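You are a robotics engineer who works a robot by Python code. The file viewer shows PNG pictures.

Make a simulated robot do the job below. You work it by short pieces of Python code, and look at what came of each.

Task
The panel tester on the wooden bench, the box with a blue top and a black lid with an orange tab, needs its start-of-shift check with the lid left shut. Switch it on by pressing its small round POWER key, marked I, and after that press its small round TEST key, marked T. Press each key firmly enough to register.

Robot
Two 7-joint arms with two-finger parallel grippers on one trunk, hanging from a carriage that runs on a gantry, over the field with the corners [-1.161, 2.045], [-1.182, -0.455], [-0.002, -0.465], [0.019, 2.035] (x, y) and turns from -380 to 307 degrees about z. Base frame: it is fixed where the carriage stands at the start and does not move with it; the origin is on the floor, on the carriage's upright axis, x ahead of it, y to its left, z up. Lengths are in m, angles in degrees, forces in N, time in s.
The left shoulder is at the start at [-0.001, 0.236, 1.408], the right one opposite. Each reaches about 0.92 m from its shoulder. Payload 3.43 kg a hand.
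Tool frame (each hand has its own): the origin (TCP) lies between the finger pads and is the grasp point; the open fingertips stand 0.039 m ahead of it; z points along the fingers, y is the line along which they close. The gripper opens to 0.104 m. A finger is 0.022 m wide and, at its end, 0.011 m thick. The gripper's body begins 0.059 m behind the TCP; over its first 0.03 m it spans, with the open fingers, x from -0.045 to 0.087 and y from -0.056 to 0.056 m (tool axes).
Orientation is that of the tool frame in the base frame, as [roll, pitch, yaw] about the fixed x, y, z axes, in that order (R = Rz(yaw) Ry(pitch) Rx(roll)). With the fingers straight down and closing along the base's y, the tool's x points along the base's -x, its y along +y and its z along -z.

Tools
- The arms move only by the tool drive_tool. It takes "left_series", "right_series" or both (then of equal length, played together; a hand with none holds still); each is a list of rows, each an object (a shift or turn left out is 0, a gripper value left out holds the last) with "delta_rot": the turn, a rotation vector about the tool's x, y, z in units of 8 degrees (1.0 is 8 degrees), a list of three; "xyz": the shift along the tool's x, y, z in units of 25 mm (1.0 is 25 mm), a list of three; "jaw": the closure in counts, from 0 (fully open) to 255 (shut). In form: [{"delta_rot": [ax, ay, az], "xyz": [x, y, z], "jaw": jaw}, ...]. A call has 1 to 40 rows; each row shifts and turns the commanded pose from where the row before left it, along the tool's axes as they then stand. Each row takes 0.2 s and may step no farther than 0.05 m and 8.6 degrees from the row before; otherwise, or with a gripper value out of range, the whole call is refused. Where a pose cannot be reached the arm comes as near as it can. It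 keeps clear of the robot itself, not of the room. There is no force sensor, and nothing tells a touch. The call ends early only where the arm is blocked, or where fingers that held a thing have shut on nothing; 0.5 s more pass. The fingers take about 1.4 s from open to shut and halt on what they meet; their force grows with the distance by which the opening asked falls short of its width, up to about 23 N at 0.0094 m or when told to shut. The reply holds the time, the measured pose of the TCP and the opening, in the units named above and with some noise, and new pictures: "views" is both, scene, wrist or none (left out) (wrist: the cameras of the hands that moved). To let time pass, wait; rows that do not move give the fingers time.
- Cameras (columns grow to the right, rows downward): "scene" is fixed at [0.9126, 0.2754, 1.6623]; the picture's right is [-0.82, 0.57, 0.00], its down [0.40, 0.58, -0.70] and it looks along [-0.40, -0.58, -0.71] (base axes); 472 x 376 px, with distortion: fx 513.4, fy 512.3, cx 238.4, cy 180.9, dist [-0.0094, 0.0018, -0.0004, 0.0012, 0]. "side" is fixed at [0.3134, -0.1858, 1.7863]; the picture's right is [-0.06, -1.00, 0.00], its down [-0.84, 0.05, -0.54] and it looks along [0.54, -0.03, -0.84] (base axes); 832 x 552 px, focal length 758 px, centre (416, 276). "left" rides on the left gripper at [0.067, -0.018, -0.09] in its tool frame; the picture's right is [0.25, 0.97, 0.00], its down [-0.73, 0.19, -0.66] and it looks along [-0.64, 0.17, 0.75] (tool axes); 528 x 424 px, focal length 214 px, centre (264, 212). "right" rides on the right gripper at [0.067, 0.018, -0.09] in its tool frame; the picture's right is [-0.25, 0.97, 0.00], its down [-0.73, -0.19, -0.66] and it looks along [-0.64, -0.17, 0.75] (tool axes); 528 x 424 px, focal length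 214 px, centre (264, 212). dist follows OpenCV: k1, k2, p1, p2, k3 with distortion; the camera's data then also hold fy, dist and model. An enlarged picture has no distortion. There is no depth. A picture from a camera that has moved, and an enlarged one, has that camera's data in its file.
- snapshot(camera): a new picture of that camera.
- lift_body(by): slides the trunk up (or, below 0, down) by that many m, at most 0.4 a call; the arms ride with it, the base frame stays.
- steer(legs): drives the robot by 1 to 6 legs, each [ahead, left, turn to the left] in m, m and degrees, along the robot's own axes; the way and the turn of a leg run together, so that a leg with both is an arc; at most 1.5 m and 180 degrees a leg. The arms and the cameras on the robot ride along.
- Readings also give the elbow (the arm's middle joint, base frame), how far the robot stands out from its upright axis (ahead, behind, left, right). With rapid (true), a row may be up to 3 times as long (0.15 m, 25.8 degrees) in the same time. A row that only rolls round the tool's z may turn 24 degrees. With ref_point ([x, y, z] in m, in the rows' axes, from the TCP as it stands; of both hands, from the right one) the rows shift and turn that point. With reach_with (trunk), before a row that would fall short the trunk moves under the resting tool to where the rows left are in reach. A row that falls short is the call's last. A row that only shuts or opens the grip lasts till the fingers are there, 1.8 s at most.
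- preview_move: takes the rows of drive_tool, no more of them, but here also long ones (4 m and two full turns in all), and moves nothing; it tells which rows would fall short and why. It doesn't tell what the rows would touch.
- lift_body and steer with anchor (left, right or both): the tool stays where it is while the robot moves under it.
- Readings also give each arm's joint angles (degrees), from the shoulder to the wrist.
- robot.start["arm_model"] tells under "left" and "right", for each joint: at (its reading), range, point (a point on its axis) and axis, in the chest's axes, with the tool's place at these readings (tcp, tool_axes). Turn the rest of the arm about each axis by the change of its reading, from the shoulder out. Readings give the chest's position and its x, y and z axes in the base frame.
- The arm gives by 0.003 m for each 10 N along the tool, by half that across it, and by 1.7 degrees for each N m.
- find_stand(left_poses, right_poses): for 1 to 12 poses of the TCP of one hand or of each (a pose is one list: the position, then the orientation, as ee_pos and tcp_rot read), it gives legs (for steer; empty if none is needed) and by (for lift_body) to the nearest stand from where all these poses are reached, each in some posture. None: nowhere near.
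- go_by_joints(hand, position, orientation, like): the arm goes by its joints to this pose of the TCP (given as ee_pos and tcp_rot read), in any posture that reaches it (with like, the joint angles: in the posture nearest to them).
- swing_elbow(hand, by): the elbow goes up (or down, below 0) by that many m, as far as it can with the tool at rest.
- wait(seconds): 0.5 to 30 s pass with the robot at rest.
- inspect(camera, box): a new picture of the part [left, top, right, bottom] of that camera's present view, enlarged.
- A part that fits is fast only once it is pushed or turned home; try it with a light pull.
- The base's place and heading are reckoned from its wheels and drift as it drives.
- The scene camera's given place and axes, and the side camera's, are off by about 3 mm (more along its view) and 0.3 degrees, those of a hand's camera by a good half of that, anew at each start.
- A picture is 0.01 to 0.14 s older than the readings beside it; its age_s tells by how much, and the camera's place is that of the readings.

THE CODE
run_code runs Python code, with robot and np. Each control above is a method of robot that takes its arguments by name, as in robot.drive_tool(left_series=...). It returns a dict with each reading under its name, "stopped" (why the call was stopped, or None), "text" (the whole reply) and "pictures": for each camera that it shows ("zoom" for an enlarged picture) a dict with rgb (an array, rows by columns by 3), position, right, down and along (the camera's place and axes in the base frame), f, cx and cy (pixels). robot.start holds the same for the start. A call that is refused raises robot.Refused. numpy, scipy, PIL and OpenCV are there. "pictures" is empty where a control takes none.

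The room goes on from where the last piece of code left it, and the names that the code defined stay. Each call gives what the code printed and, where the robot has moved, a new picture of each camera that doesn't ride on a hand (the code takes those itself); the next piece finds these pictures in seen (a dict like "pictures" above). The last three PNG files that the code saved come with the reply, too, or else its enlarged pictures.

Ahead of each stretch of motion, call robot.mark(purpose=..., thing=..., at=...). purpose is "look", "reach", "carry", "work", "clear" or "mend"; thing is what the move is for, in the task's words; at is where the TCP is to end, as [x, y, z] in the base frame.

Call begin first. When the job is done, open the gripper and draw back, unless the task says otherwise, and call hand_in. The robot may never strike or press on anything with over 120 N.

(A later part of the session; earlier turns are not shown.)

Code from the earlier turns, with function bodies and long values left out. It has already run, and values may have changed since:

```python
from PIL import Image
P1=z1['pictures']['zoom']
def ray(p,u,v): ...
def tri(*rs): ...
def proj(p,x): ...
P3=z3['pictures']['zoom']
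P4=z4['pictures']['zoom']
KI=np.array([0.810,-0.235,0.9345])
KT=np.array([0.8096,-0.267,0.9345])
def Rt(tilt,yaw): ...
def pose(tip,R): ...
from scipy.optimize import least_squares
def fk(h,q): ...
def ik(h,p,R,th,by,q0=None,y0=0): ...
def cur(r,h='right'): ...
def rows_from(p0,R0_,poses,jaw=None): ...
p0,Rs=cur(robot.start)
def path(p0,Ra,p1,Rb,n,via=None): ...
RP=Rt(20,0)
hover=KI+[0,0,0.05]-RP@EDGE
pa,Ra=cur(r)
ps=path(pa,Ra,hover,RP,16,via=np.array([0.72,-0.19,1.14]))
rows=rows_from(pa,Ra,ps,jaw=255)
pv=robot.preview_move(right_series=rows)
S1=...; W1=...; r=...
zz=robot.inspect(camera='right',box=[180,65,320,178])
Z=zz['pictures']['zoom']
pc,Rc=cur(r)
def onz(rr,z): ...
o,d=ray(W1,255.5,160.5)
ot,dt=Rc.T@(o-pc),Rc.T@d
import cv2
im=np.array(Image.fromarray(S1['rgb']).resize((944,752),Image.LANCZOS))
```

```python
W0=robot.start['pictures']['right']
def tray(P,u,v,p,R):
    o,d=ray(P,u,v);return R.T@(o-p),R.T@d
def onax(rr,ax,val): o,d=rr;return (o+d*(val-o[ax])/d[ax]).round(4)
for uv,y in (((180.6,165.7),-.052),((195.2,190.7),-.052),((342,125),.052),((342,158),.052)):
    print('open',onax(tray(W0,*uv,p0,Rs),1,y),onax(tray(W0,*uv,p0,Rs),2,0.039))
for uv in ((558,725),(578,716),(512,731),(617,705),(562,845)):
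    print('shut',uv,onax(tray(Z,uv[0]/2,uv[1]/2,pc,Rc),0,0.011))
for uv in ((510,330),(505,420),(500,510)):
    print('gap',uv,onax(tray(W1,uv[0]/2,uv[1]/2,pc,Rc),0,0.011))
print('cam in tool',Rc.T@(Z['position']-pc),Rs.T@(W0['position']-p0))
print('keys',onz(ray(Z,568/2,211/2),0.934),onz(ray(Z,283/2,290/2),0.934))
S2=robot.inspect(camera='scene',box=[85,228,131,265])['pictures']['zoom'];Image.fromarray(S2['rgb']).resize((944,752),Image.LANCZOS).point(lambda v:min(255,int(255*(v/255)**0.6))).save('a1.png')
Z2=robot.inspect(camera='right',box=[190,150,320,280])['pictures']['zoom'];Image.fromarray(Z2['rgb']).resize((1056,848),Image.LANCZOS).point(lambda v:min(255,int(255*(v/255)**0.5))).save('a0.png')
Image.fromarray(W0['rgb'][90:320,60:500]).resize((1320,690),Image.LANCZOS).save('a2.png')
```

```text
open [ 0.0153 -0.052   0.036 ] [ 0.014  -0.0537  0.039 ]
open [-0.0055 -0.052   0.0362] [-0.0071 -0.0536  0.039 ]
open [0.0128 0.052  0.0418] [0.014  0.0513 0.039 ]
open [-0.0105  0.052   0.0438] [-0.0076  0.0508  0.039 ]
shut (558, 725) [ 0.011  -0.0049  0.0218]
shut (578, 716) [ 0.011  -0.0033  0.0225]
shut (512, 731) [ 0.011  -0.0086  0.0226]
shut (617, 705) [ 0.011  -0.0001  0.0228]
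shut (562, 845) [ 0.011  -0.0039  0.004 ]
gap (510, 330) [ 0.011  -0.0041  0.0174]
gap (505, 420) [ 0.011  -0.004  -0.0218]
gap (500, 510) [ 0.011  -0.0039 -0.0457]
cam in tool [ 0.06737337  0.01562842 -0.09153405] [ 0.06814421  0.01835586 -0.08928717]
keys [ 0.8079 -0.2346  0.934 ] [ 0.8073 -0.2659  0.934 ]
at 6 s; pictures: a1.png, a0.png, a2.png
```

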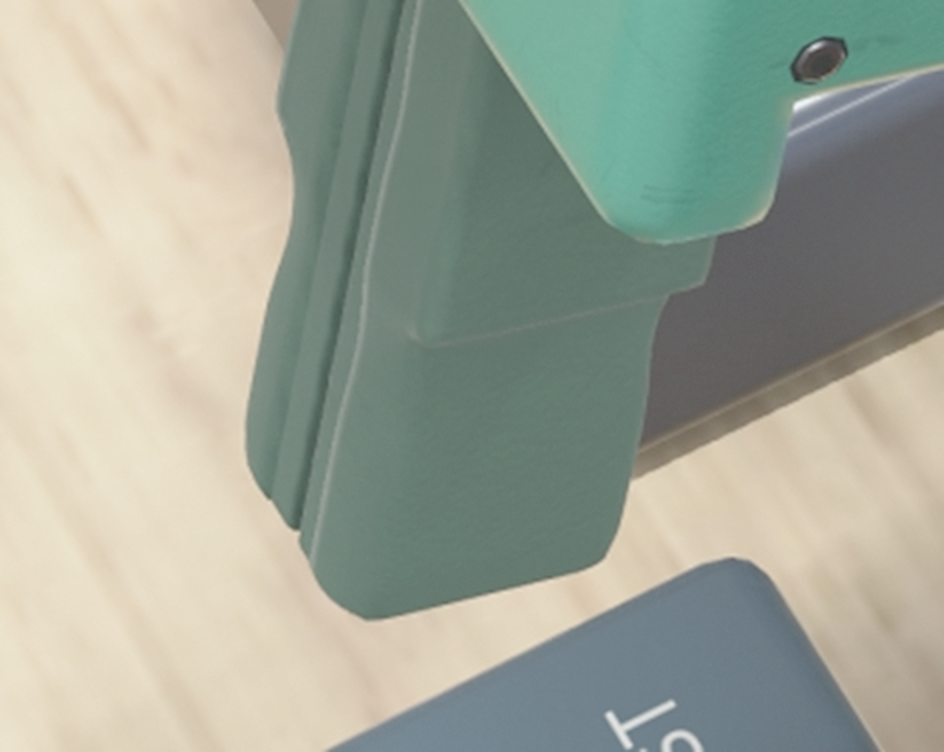

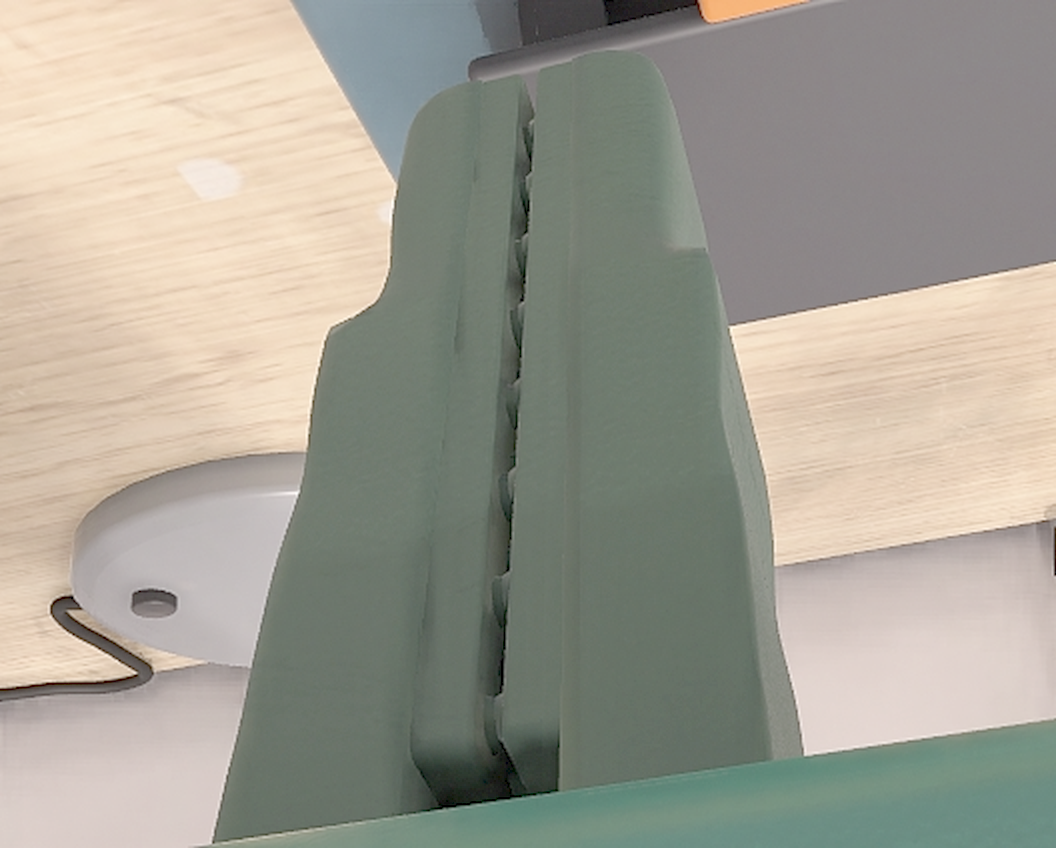

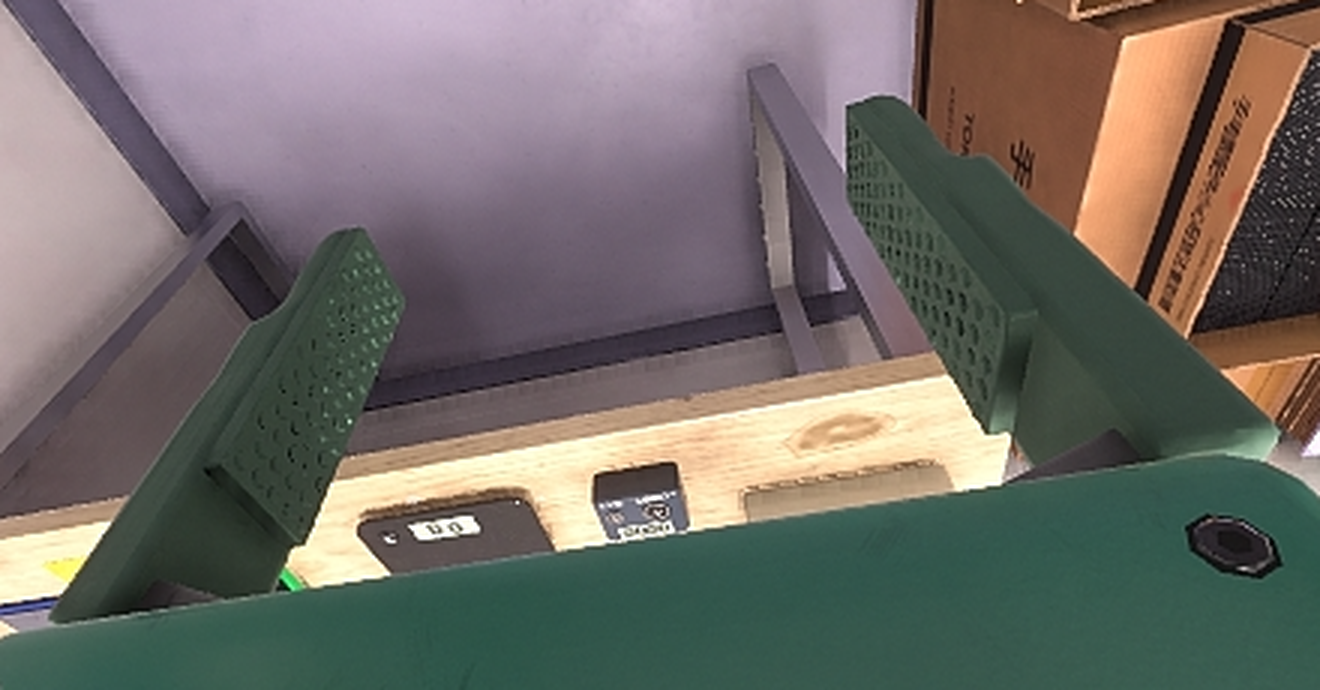

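```python
sn=[robot.snapshot(camera='right') for _ in range(4)]
print(sn[0].keys())
for s in sn: print(s['pictures']['right']['position'],s['pictures']['right']['along'])
def zw(u,v): return (264+(u/2-Z['cx'])*214.2/Z['f'],212+(v/2-Z['cy'])*214.2/Z['f'])
zt=0.932
pts=[(onz(ray(P3,281.5,286.5),0.934),zw(568,211)),(onz(ray(P3,550,273.5),0.934),zw(283,290)),
(onz(ray(P1,408,399),zt),zw(836,35)),(onz(ray(P1,405,336.5),zt),zw(864,273)),
(onz(ray(P1,210.5,408.5),zt),(784/2,80/2)),(onz(ray(P1,209.5,346),zt),(767/2,155/2)),
(onz(ray(P1,548,220),0.958),zw(498,714)),(onz(ray(P1,245,235),0.958),(733/2,265/2))]
X=np.array([p for p,_ in pts]);U=np.array([u for _,u in pts])
def res(t):
    P=dict(W1);P['position']=W1['position']+t
    return np.concatenate([proj(P,x)-u for x,u in zip(X,U)])
s=least_squares(res,np.zeros(3));print(s.x,s.fun.round(1))
camw=W1['position']+s.x
edge_w=camw+Rc@np.array([-0.0541,-0.0189,0.1093]);print('edge',edge_w,'tcp',pc)
im=np.array(Image.fromarray(S2['rgb']).resize((944,752),Image.LANCZOS).point(lambda v:min(255,int(255*(v/255)**0.6))))
for x in (0,-.0215):
    for y in (-.011,0,.011):
        u=proj(S2,edge_w+Rc@[x,y,0])*2;cv2.circle(im,tuple(int(v) for v in u),4,(255,0,0),-1)
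Image.fromarray(im).save('a1.png')
```

```text
dict_keys(['stopped', 'text', 'taken', 'pictures'])
[ 0.7093 -0.2184  1.0954] [ 0.8573 -0.1657 -0.4873]
[ 0.7093 -0.2184  1.0954] [ 0.8573 -0.1657 -0.4873]
[ 0.7093 -0.2184  1.0954] [ 0.8573 -0.1657 -0.4873]
[ 0.7093 -0.2184  1.0954] [ 0.8573 -0.1657 -0.4873]
[ 0.00070329 -0.00058929  0.00291565] [ 0.1 -0.2  0.4  0.3  0.1 -0.3 -0.2 -0.3 -0.5 -0.7 -1.  -0.8  1.   1.9
  0.4  0.7]
edge [ 0.79860869 -0.23800791  1.01454282] tcp [ 0.8042 -0.2342  1.0329]
at 6 s; pictures: a1.png
```

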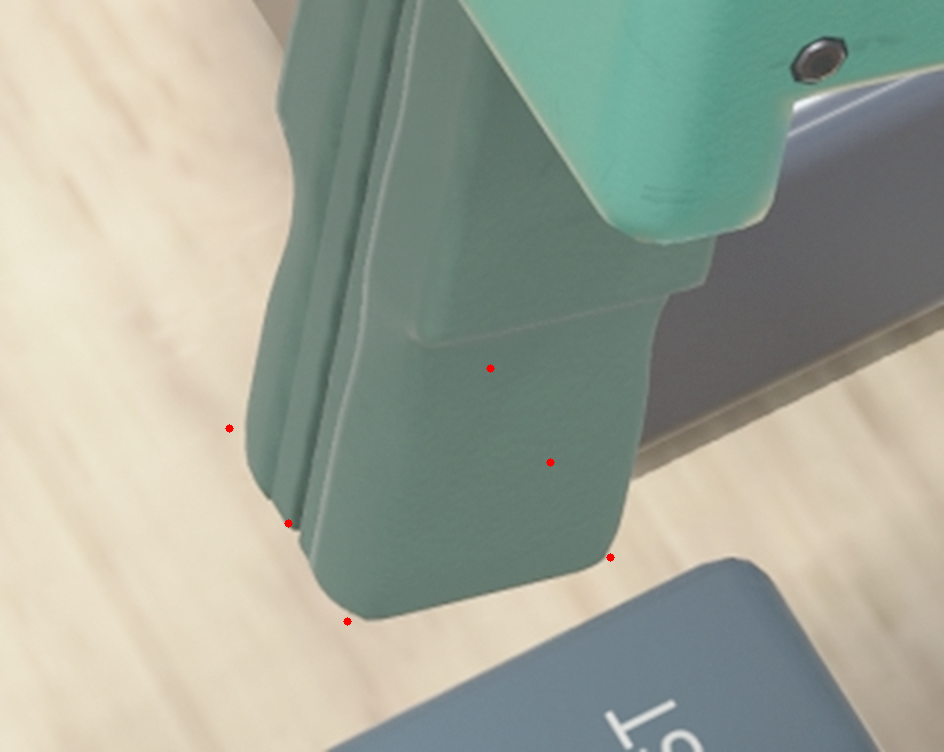

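```python
KI=np.array([0.8101,-0.2351,0.934]);KT=np.array([0.8099,-0.2669,0.934])
OFF=pc-edge_w
def rel(ds,R): return [{'xyz':[float(v) for v in R.T@np.array(d)/0.025]} for d in ds]
tgt=KI+[-0.0015,0,0.010]
D=tgt-edge_w;print(D)
fz=np.diff([0,.18,.46,.74,.92,1]);fx=np.diff([0,.3,.7,.95,1,1])
robot.mark(purpose='reach',thing='POWER key of the panel tester',at=[float(v) for v in tgt+OFF])
r=robot.drive_tool(right_series=rel([[D[0]*a,D[1]*a,D[2]*b] for a,b in zip(fx,fz)],Rc));print(r['text'])
def look():
    global W,S,Zc
    W=robot.snapshot(camera='right')['pictures']['right']
    Zc=robot.inspect(camera='right',box=[160,60,460,260])['pictures']['zoom'];Image.fromarray(Zc['rgb']).resize((1056,848),Image.LANCZOS).save('a0.png')
    S=robot.inspect(camera='scene',box=[60,235,190,340])['pictures']['zoom'];Image.fromarray(S['rgb']).resize((944,752),Image.LANCZOS).save('a1.png')
    print('cam',W['position'],W['along'])
look()
```

```text
[ 0.00999131  0.00290791 -0.07054282]
time_s: 7.4
left_ee_pos: [0.2947, 0.4389, 1.092]
left_tcp_rot: [-180.0, 0.1, -135.2]
left_gripper_width: 0.104
left_joint angles: [-14.5, 16.7, 27.5, 73.9, 105.9, 163.8, 120.3]
left_elbow: [-0.0055, 0.2606, 1.1635]
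right_ee_pos: [0.8142, -0.2332, 0.963]
right_tcp_rot: [179.9, 20.2, -180.0]
right_gripper_width: 0.0001
right_joint angles: [51.4, 19.4, 29.4, 45.0, 156.7, 87.8, 147.5]
right_elbow: [0.3664, -0.1889, 1.1789]
right joints allow a turn about the tool's z of: [20.0, -320.0]
trunk travel left (down, up): [-0.421, 0.219]
robot x, y, heading: [-0.0023, -0.0, 45.1]
stands out: [0.581, 0.1, 0.322, 0.781]
chest position: [-0.0018, 0.0003, 1.4071]
chest axes: [[0.7091, 0.7051, 0.0], [-0.7051, 0.7091, -0.0001], [-0.0001, 0.0, 1.0]]
cam [ 0.7196 -0.2152  1.0252] [ 0.8565 -0.165  -0.4892]
at 7 s; pictures: scene, side, a0.png, a1.png
```

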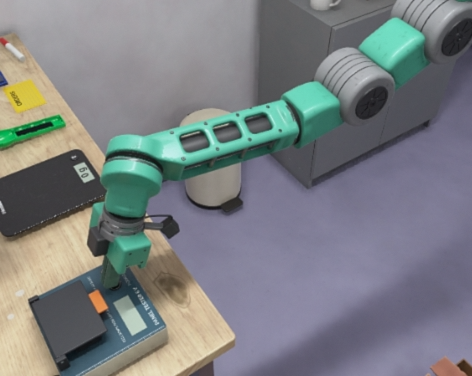

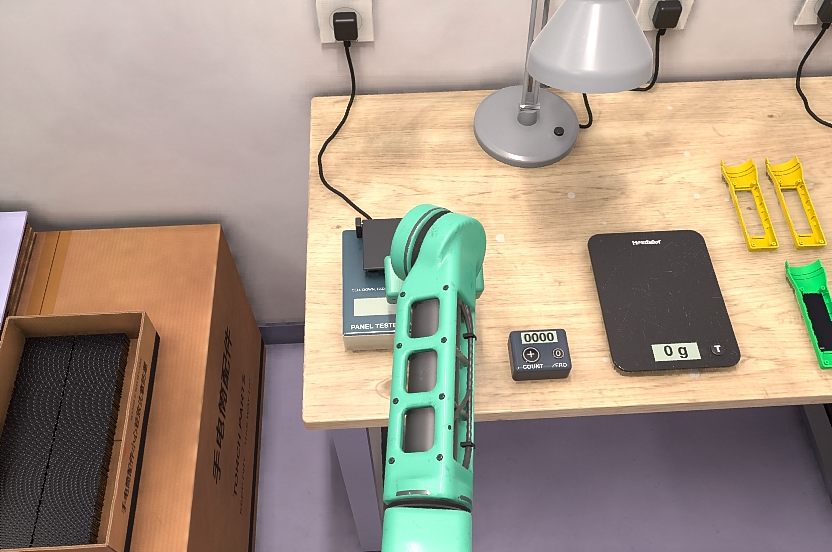

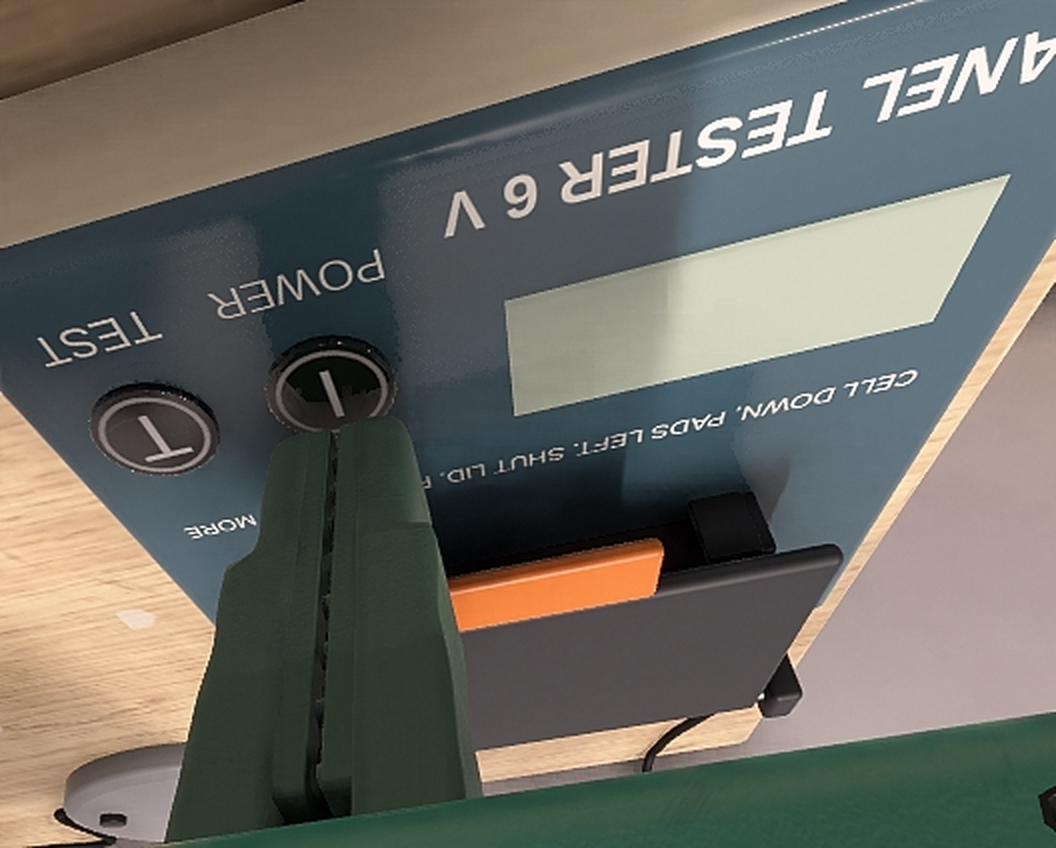

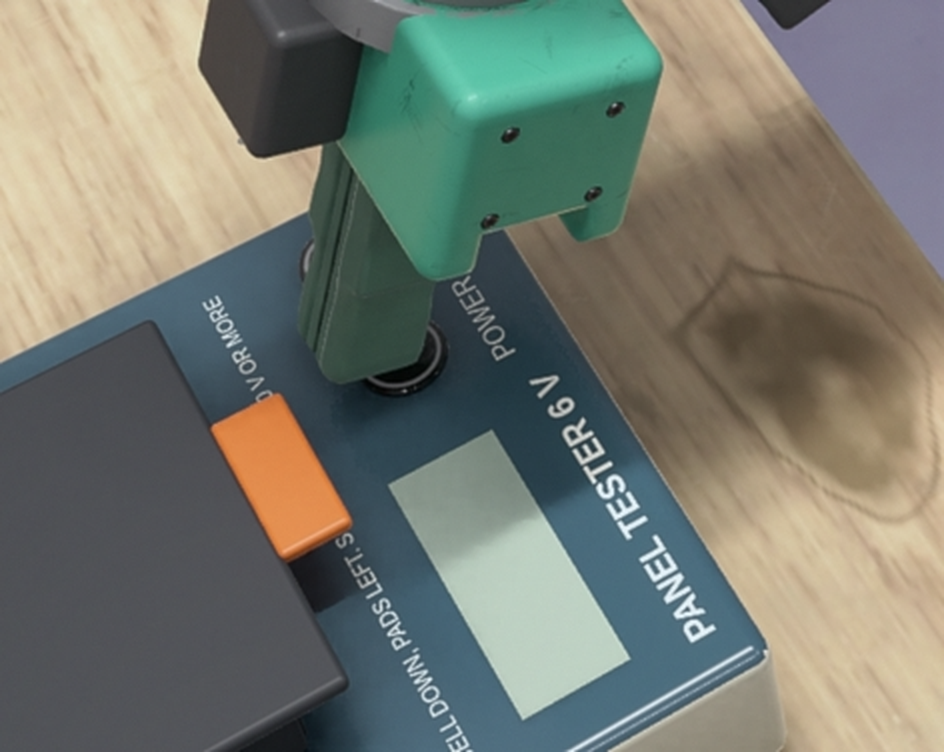

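```python
pc,Rc=cur(r);camI=W['position'].copy()
robot.mark(purpose='work',thing='POWER key of the panel tester',at=[float(v) for v in tgt+OFF+[0,0,-0.016]])
r=robot.drive_tool(right_series=rel([[0,0,-0.007],[0,0,-0.005],[0,0,-0.004]],Rc));print(r['stopped'],r['time_s'],r['right_ee_pos'],r['right_tcp_rot'])
look();print(W['position']-camI)
```

```text
None 8.2 [0.8139, -0.2321, 0.9534] [179.9, 20.4, 179.9]
cam [ 0.7202 -0.2159  1.014 ] [ 0.858  -0.165  -0.4863]
[ 0.0006 -0.0007 -0.0112]
at 8 s; pictures: scene, side, a0.png, a1.png
```

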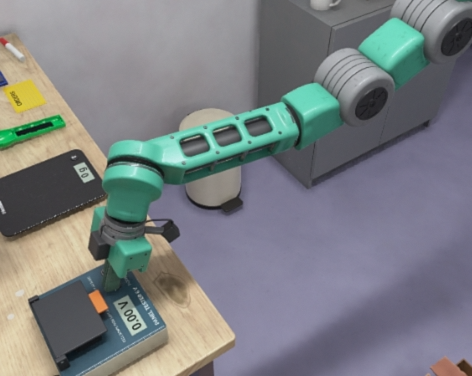

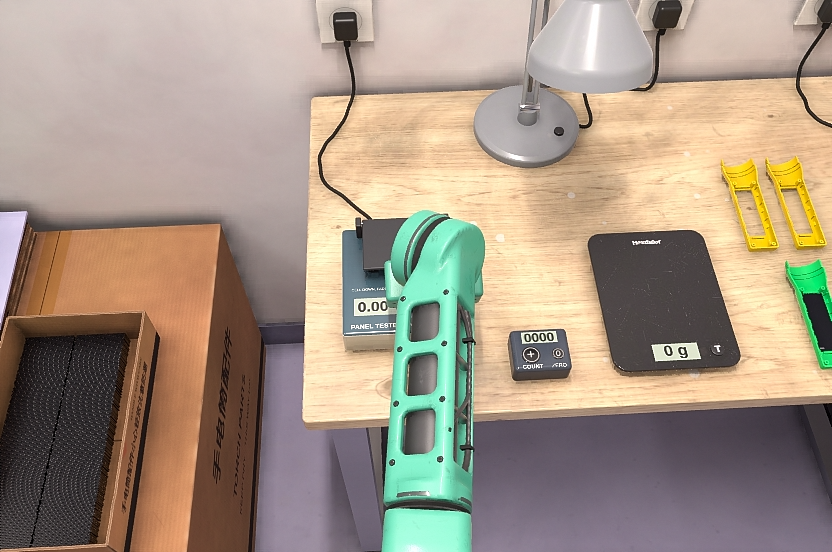

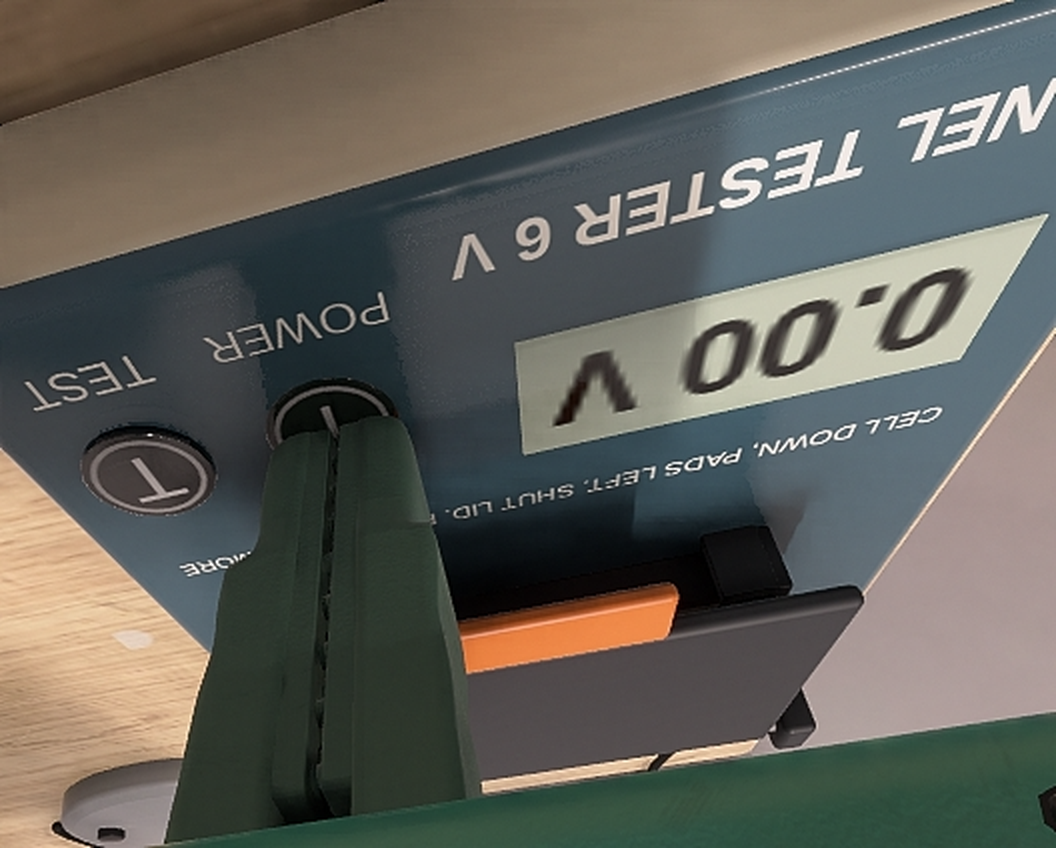

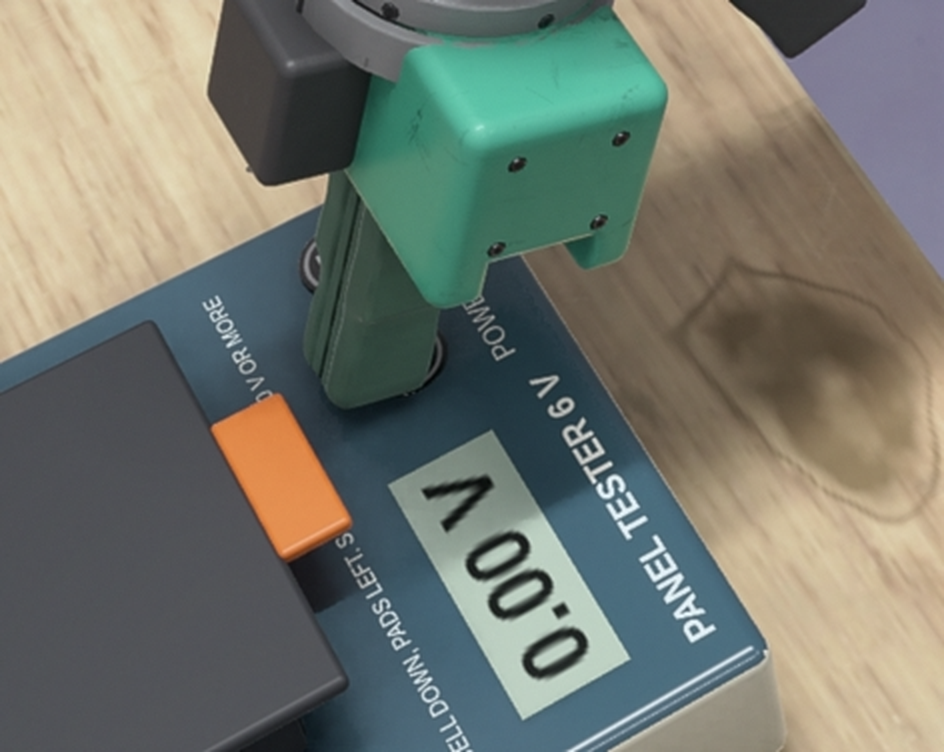

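```python
tgtT=KT+[-0.0015,0,0.010]
robot.mark(purpose='reach',thing='TEST key of the panel tester',at=[float(v) for v in tgtT+OFF])
r=robot.drive_tool(right_series=rel([[0,0,0.013],[0,-0.005,0.007],[-0.0002,-0.018,0],[0,-0.0088,-0.004]],Rc));print(r['stopped'],r['time_s'],r['right_ee_pos'],r['right_tcp_rot'])
look();print(W['position']-camI)
```

```text
None 9.5 [0.8142, -0.2652, 0.9625] [179.8, 20.2, -180.0]
cam [ 0.7185 -0.2456  1.0237] [ 0.8571 -0.1632 -0.4886]
[-0.0011 -0.0304 -0.0015]
at 9 s; pictures: scene, side, a0.png, a1.png
```

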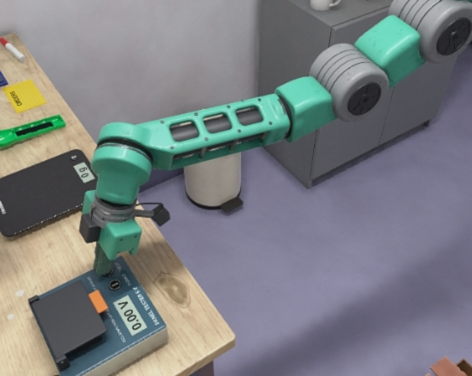

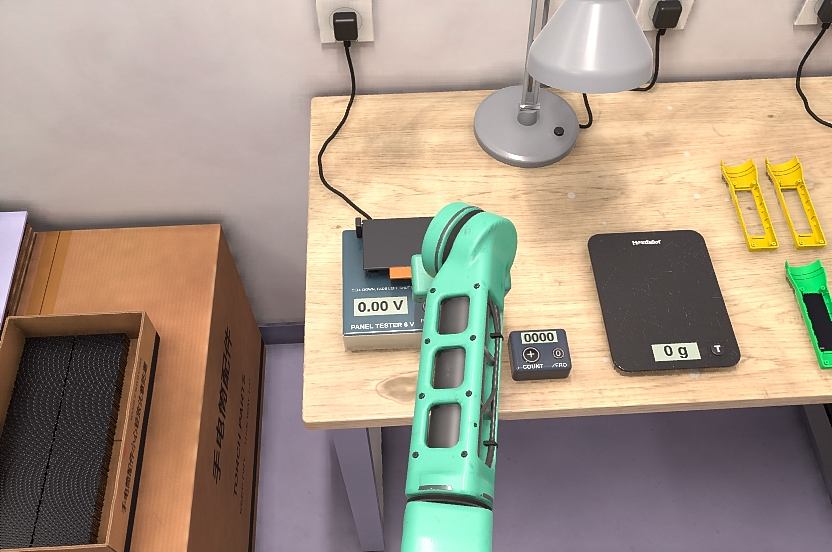

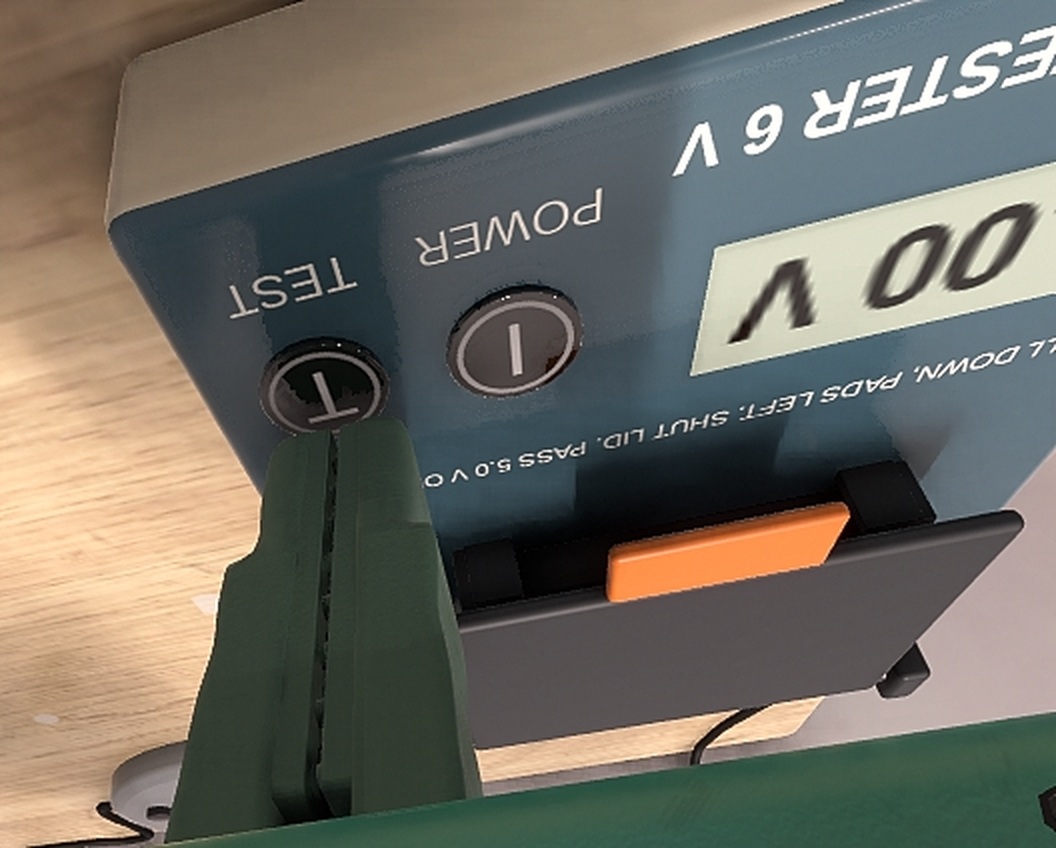

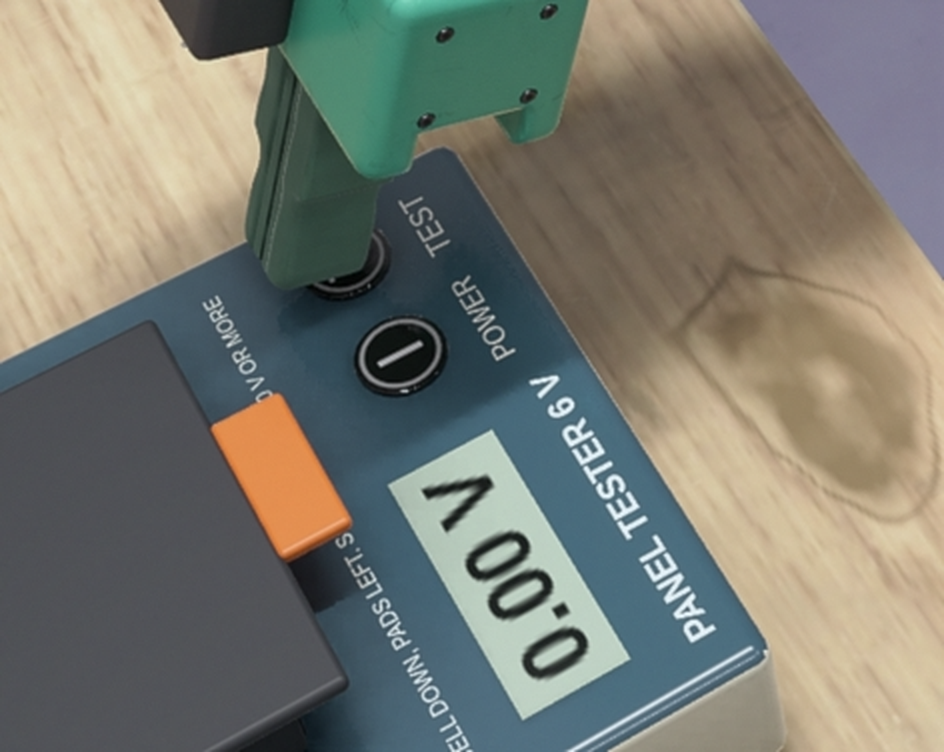

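```python
robot.mark(purpose='work',thing='TEST key of the panel tester',at=[float(v) for v in tgtT+OFF+[0,0,-0.016]])
r=robot.drive_tool(right_series=rel([[0,-0.001,-0.007],[0,0,-0.005],[0,0,-0.004]],Rc));print(r['stopped'],r['time_s'],r['right_ee_pos'],r['right_tcp_rot'])
look();print(W['position']-camI)
```

```text
None 10.4 [0.8141, -0.2663, 0.9534] [179.8, 20.3, 180.0]
cam [ 0.7202 -0.2481  1.0157] [ 0.8571 -0.1643 -0.4883]
[ 0.0006 -0.0329 -0.0095]
at 10 s; pictures: scene, side, a0.png, a1.png
```

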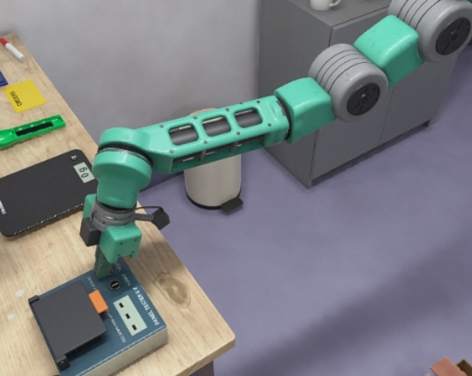

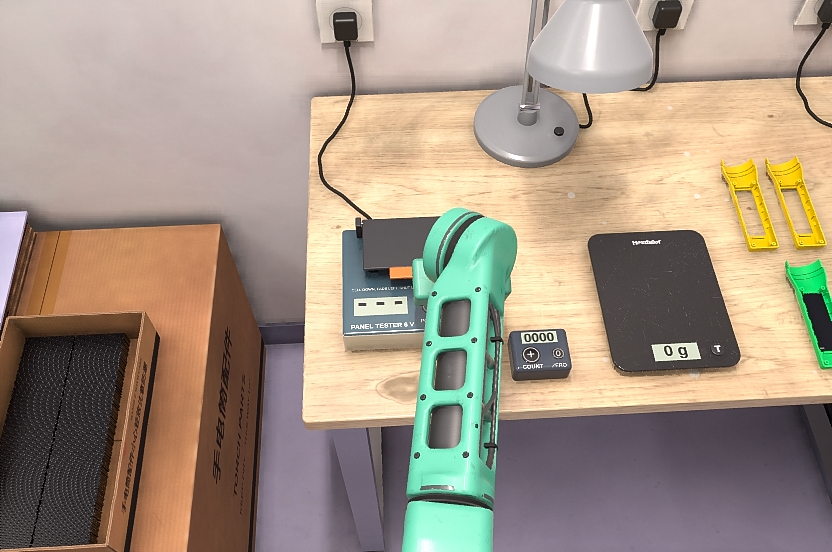

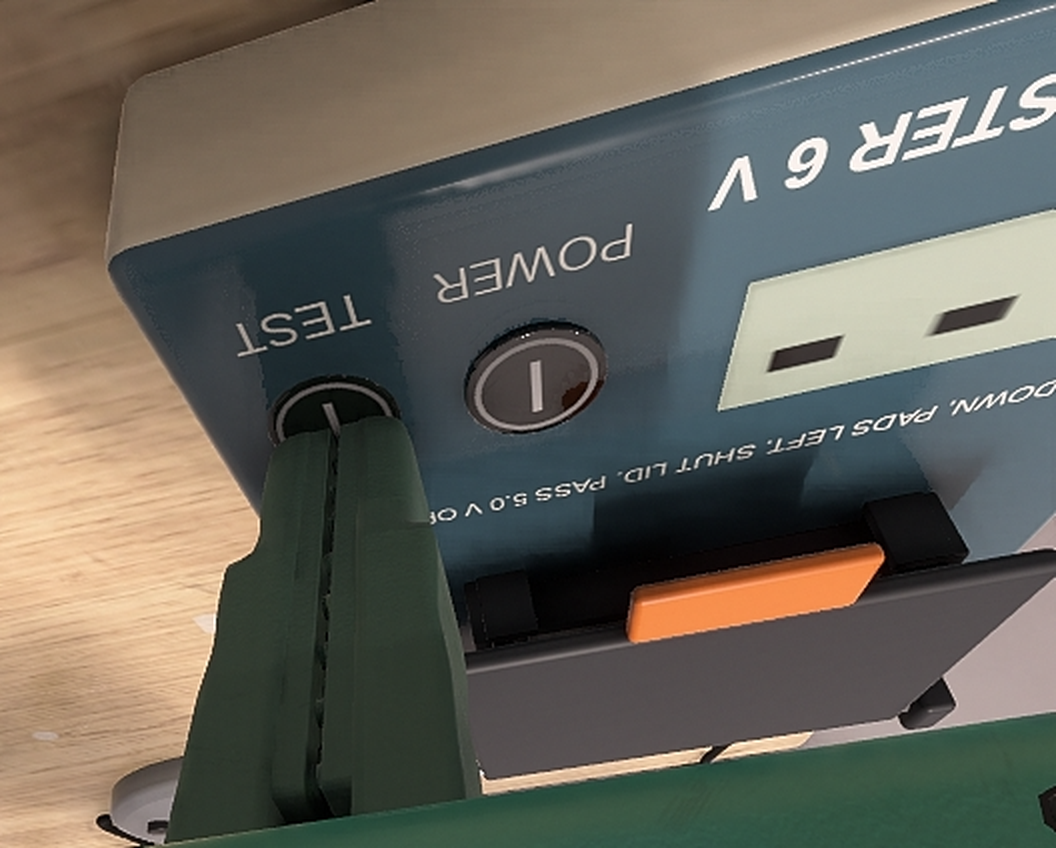

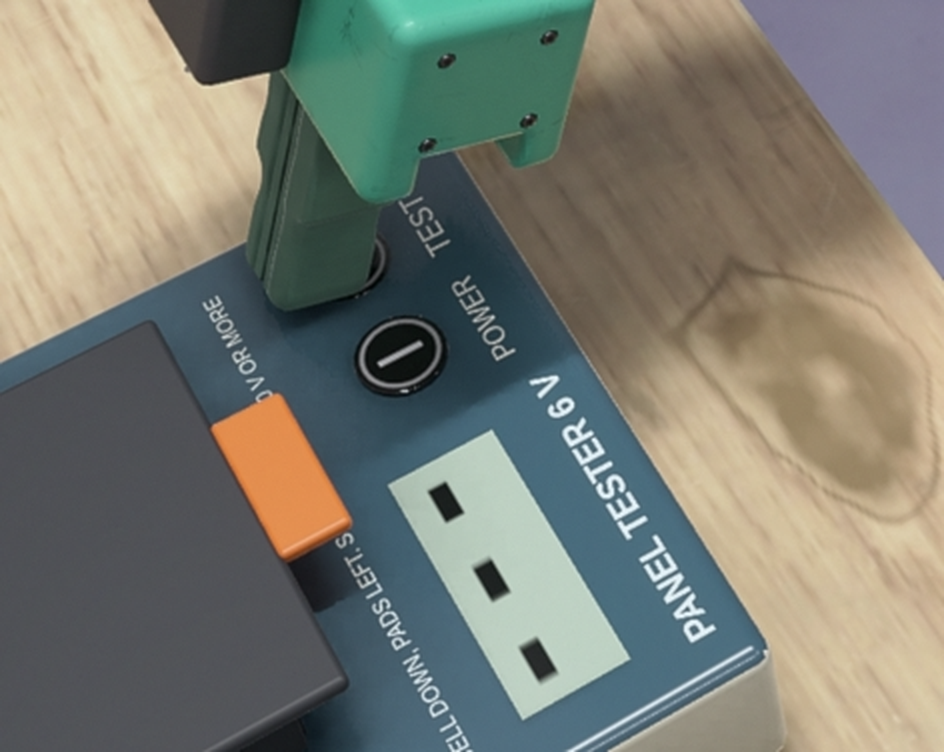

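```python
ds=[[0,0,0.018],[-0.006,0,0.03],[-0.016,0,0.032],[-0.026,0,0.028],[-0.032,0,0.02],[-0.032,0,0.014],[-0.028,0,0.009],[-0.02,0,0.005],[-0.01,0,0.002]]
rows=rel(ds,Rc)
for x in rows[3:]: x['jaw']=0
pv=robot.preview_move(right_series=rows);print(pv['text'])
robot.mark(purpose='clear',thing='panel tester',at=[float(v) for v in tgtT+OFF+[0,0,-0.016]+np.sum(ds,0)])
r=robot.drive_tool(right_series=rows);print(r['text'])
for i,(c,b) in enumerate((('side',[335,205,485,355]),('scene',[20,245,180,376]))):
    Image.fromarray(robot.inspect(camera=c,box=b)['pictures']['zoom']['rgb']).save(f'a{i}.png')
```

```text
every row is in reach
time_s: 12.6
left_ee_pos: [0.2945, 0.4389, 1.092]
left_tcp_rot: [-180.0, 0.1, -135.2]
left_gripper_width: 0.104
left_joint angles: [-14.5, 16.7, 27.5, 73.9, 105.9, 163.8, 120.3]
left_elbow: [-0.0055, 0.2606, 1.1635]
right_ee_pos: [0.6424, -0.2645, 1.1057]
right_tcp_rot: [179.7, 20.3, 180.0]
right_gripper_width: 0.1038
right_joint angles: [58.6, -20.3, 57.1, 83.6, 140.9, 125.6, 123.8]
right_elbow: [0.2329, -0.1839, 1.1487]
right joints allow a turn about the tool's z of: [50.0, -300.0]
trunk travel left (down, up): [-0.421, 0.219]
robot x, y, heading: [-0.0023, -0.0, 45.1]
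stands out: [0.581, 0.112, 0.322, 0.702]
chest position: [-0.0019, 0.0003, 1.4071]
chest axes: [[0.7091, 0.7051, -0.0001], [-0.7051, 0.7091, 0.0], [0.0001, 0.0, 1.0]]
at 13 s; pictures: scene, side, a0.png, a1.png
```

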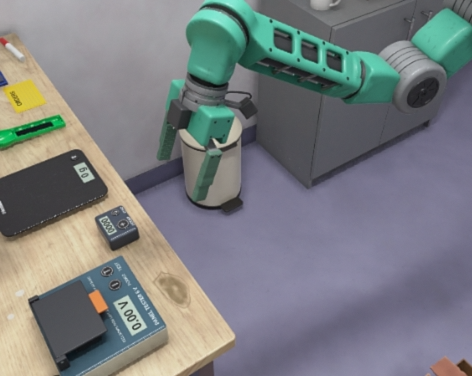

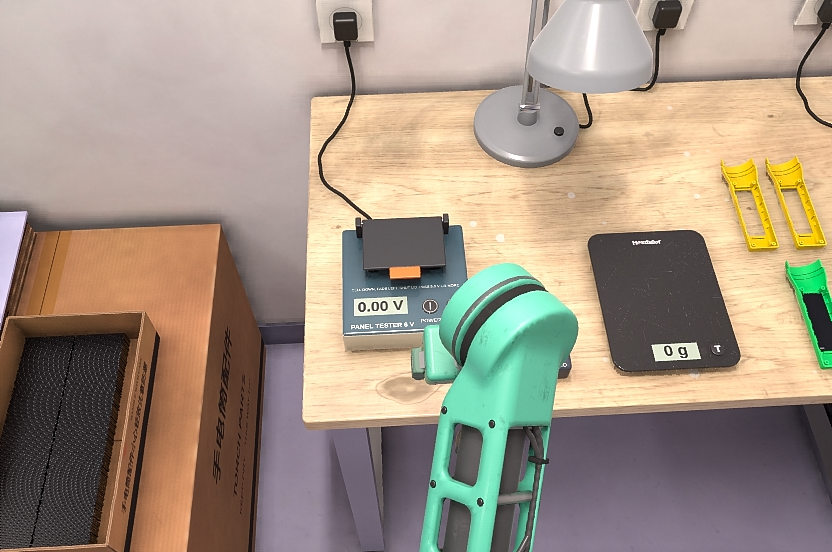

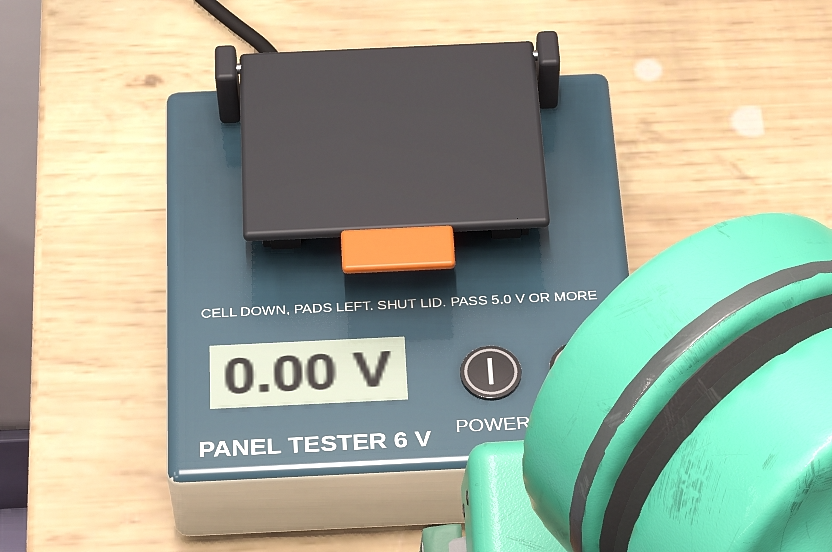

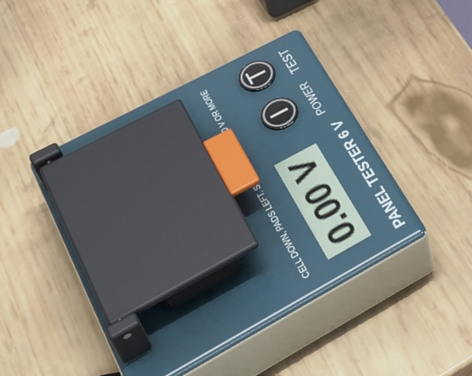

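Request:
hand_in()

```text
Handed in.
```

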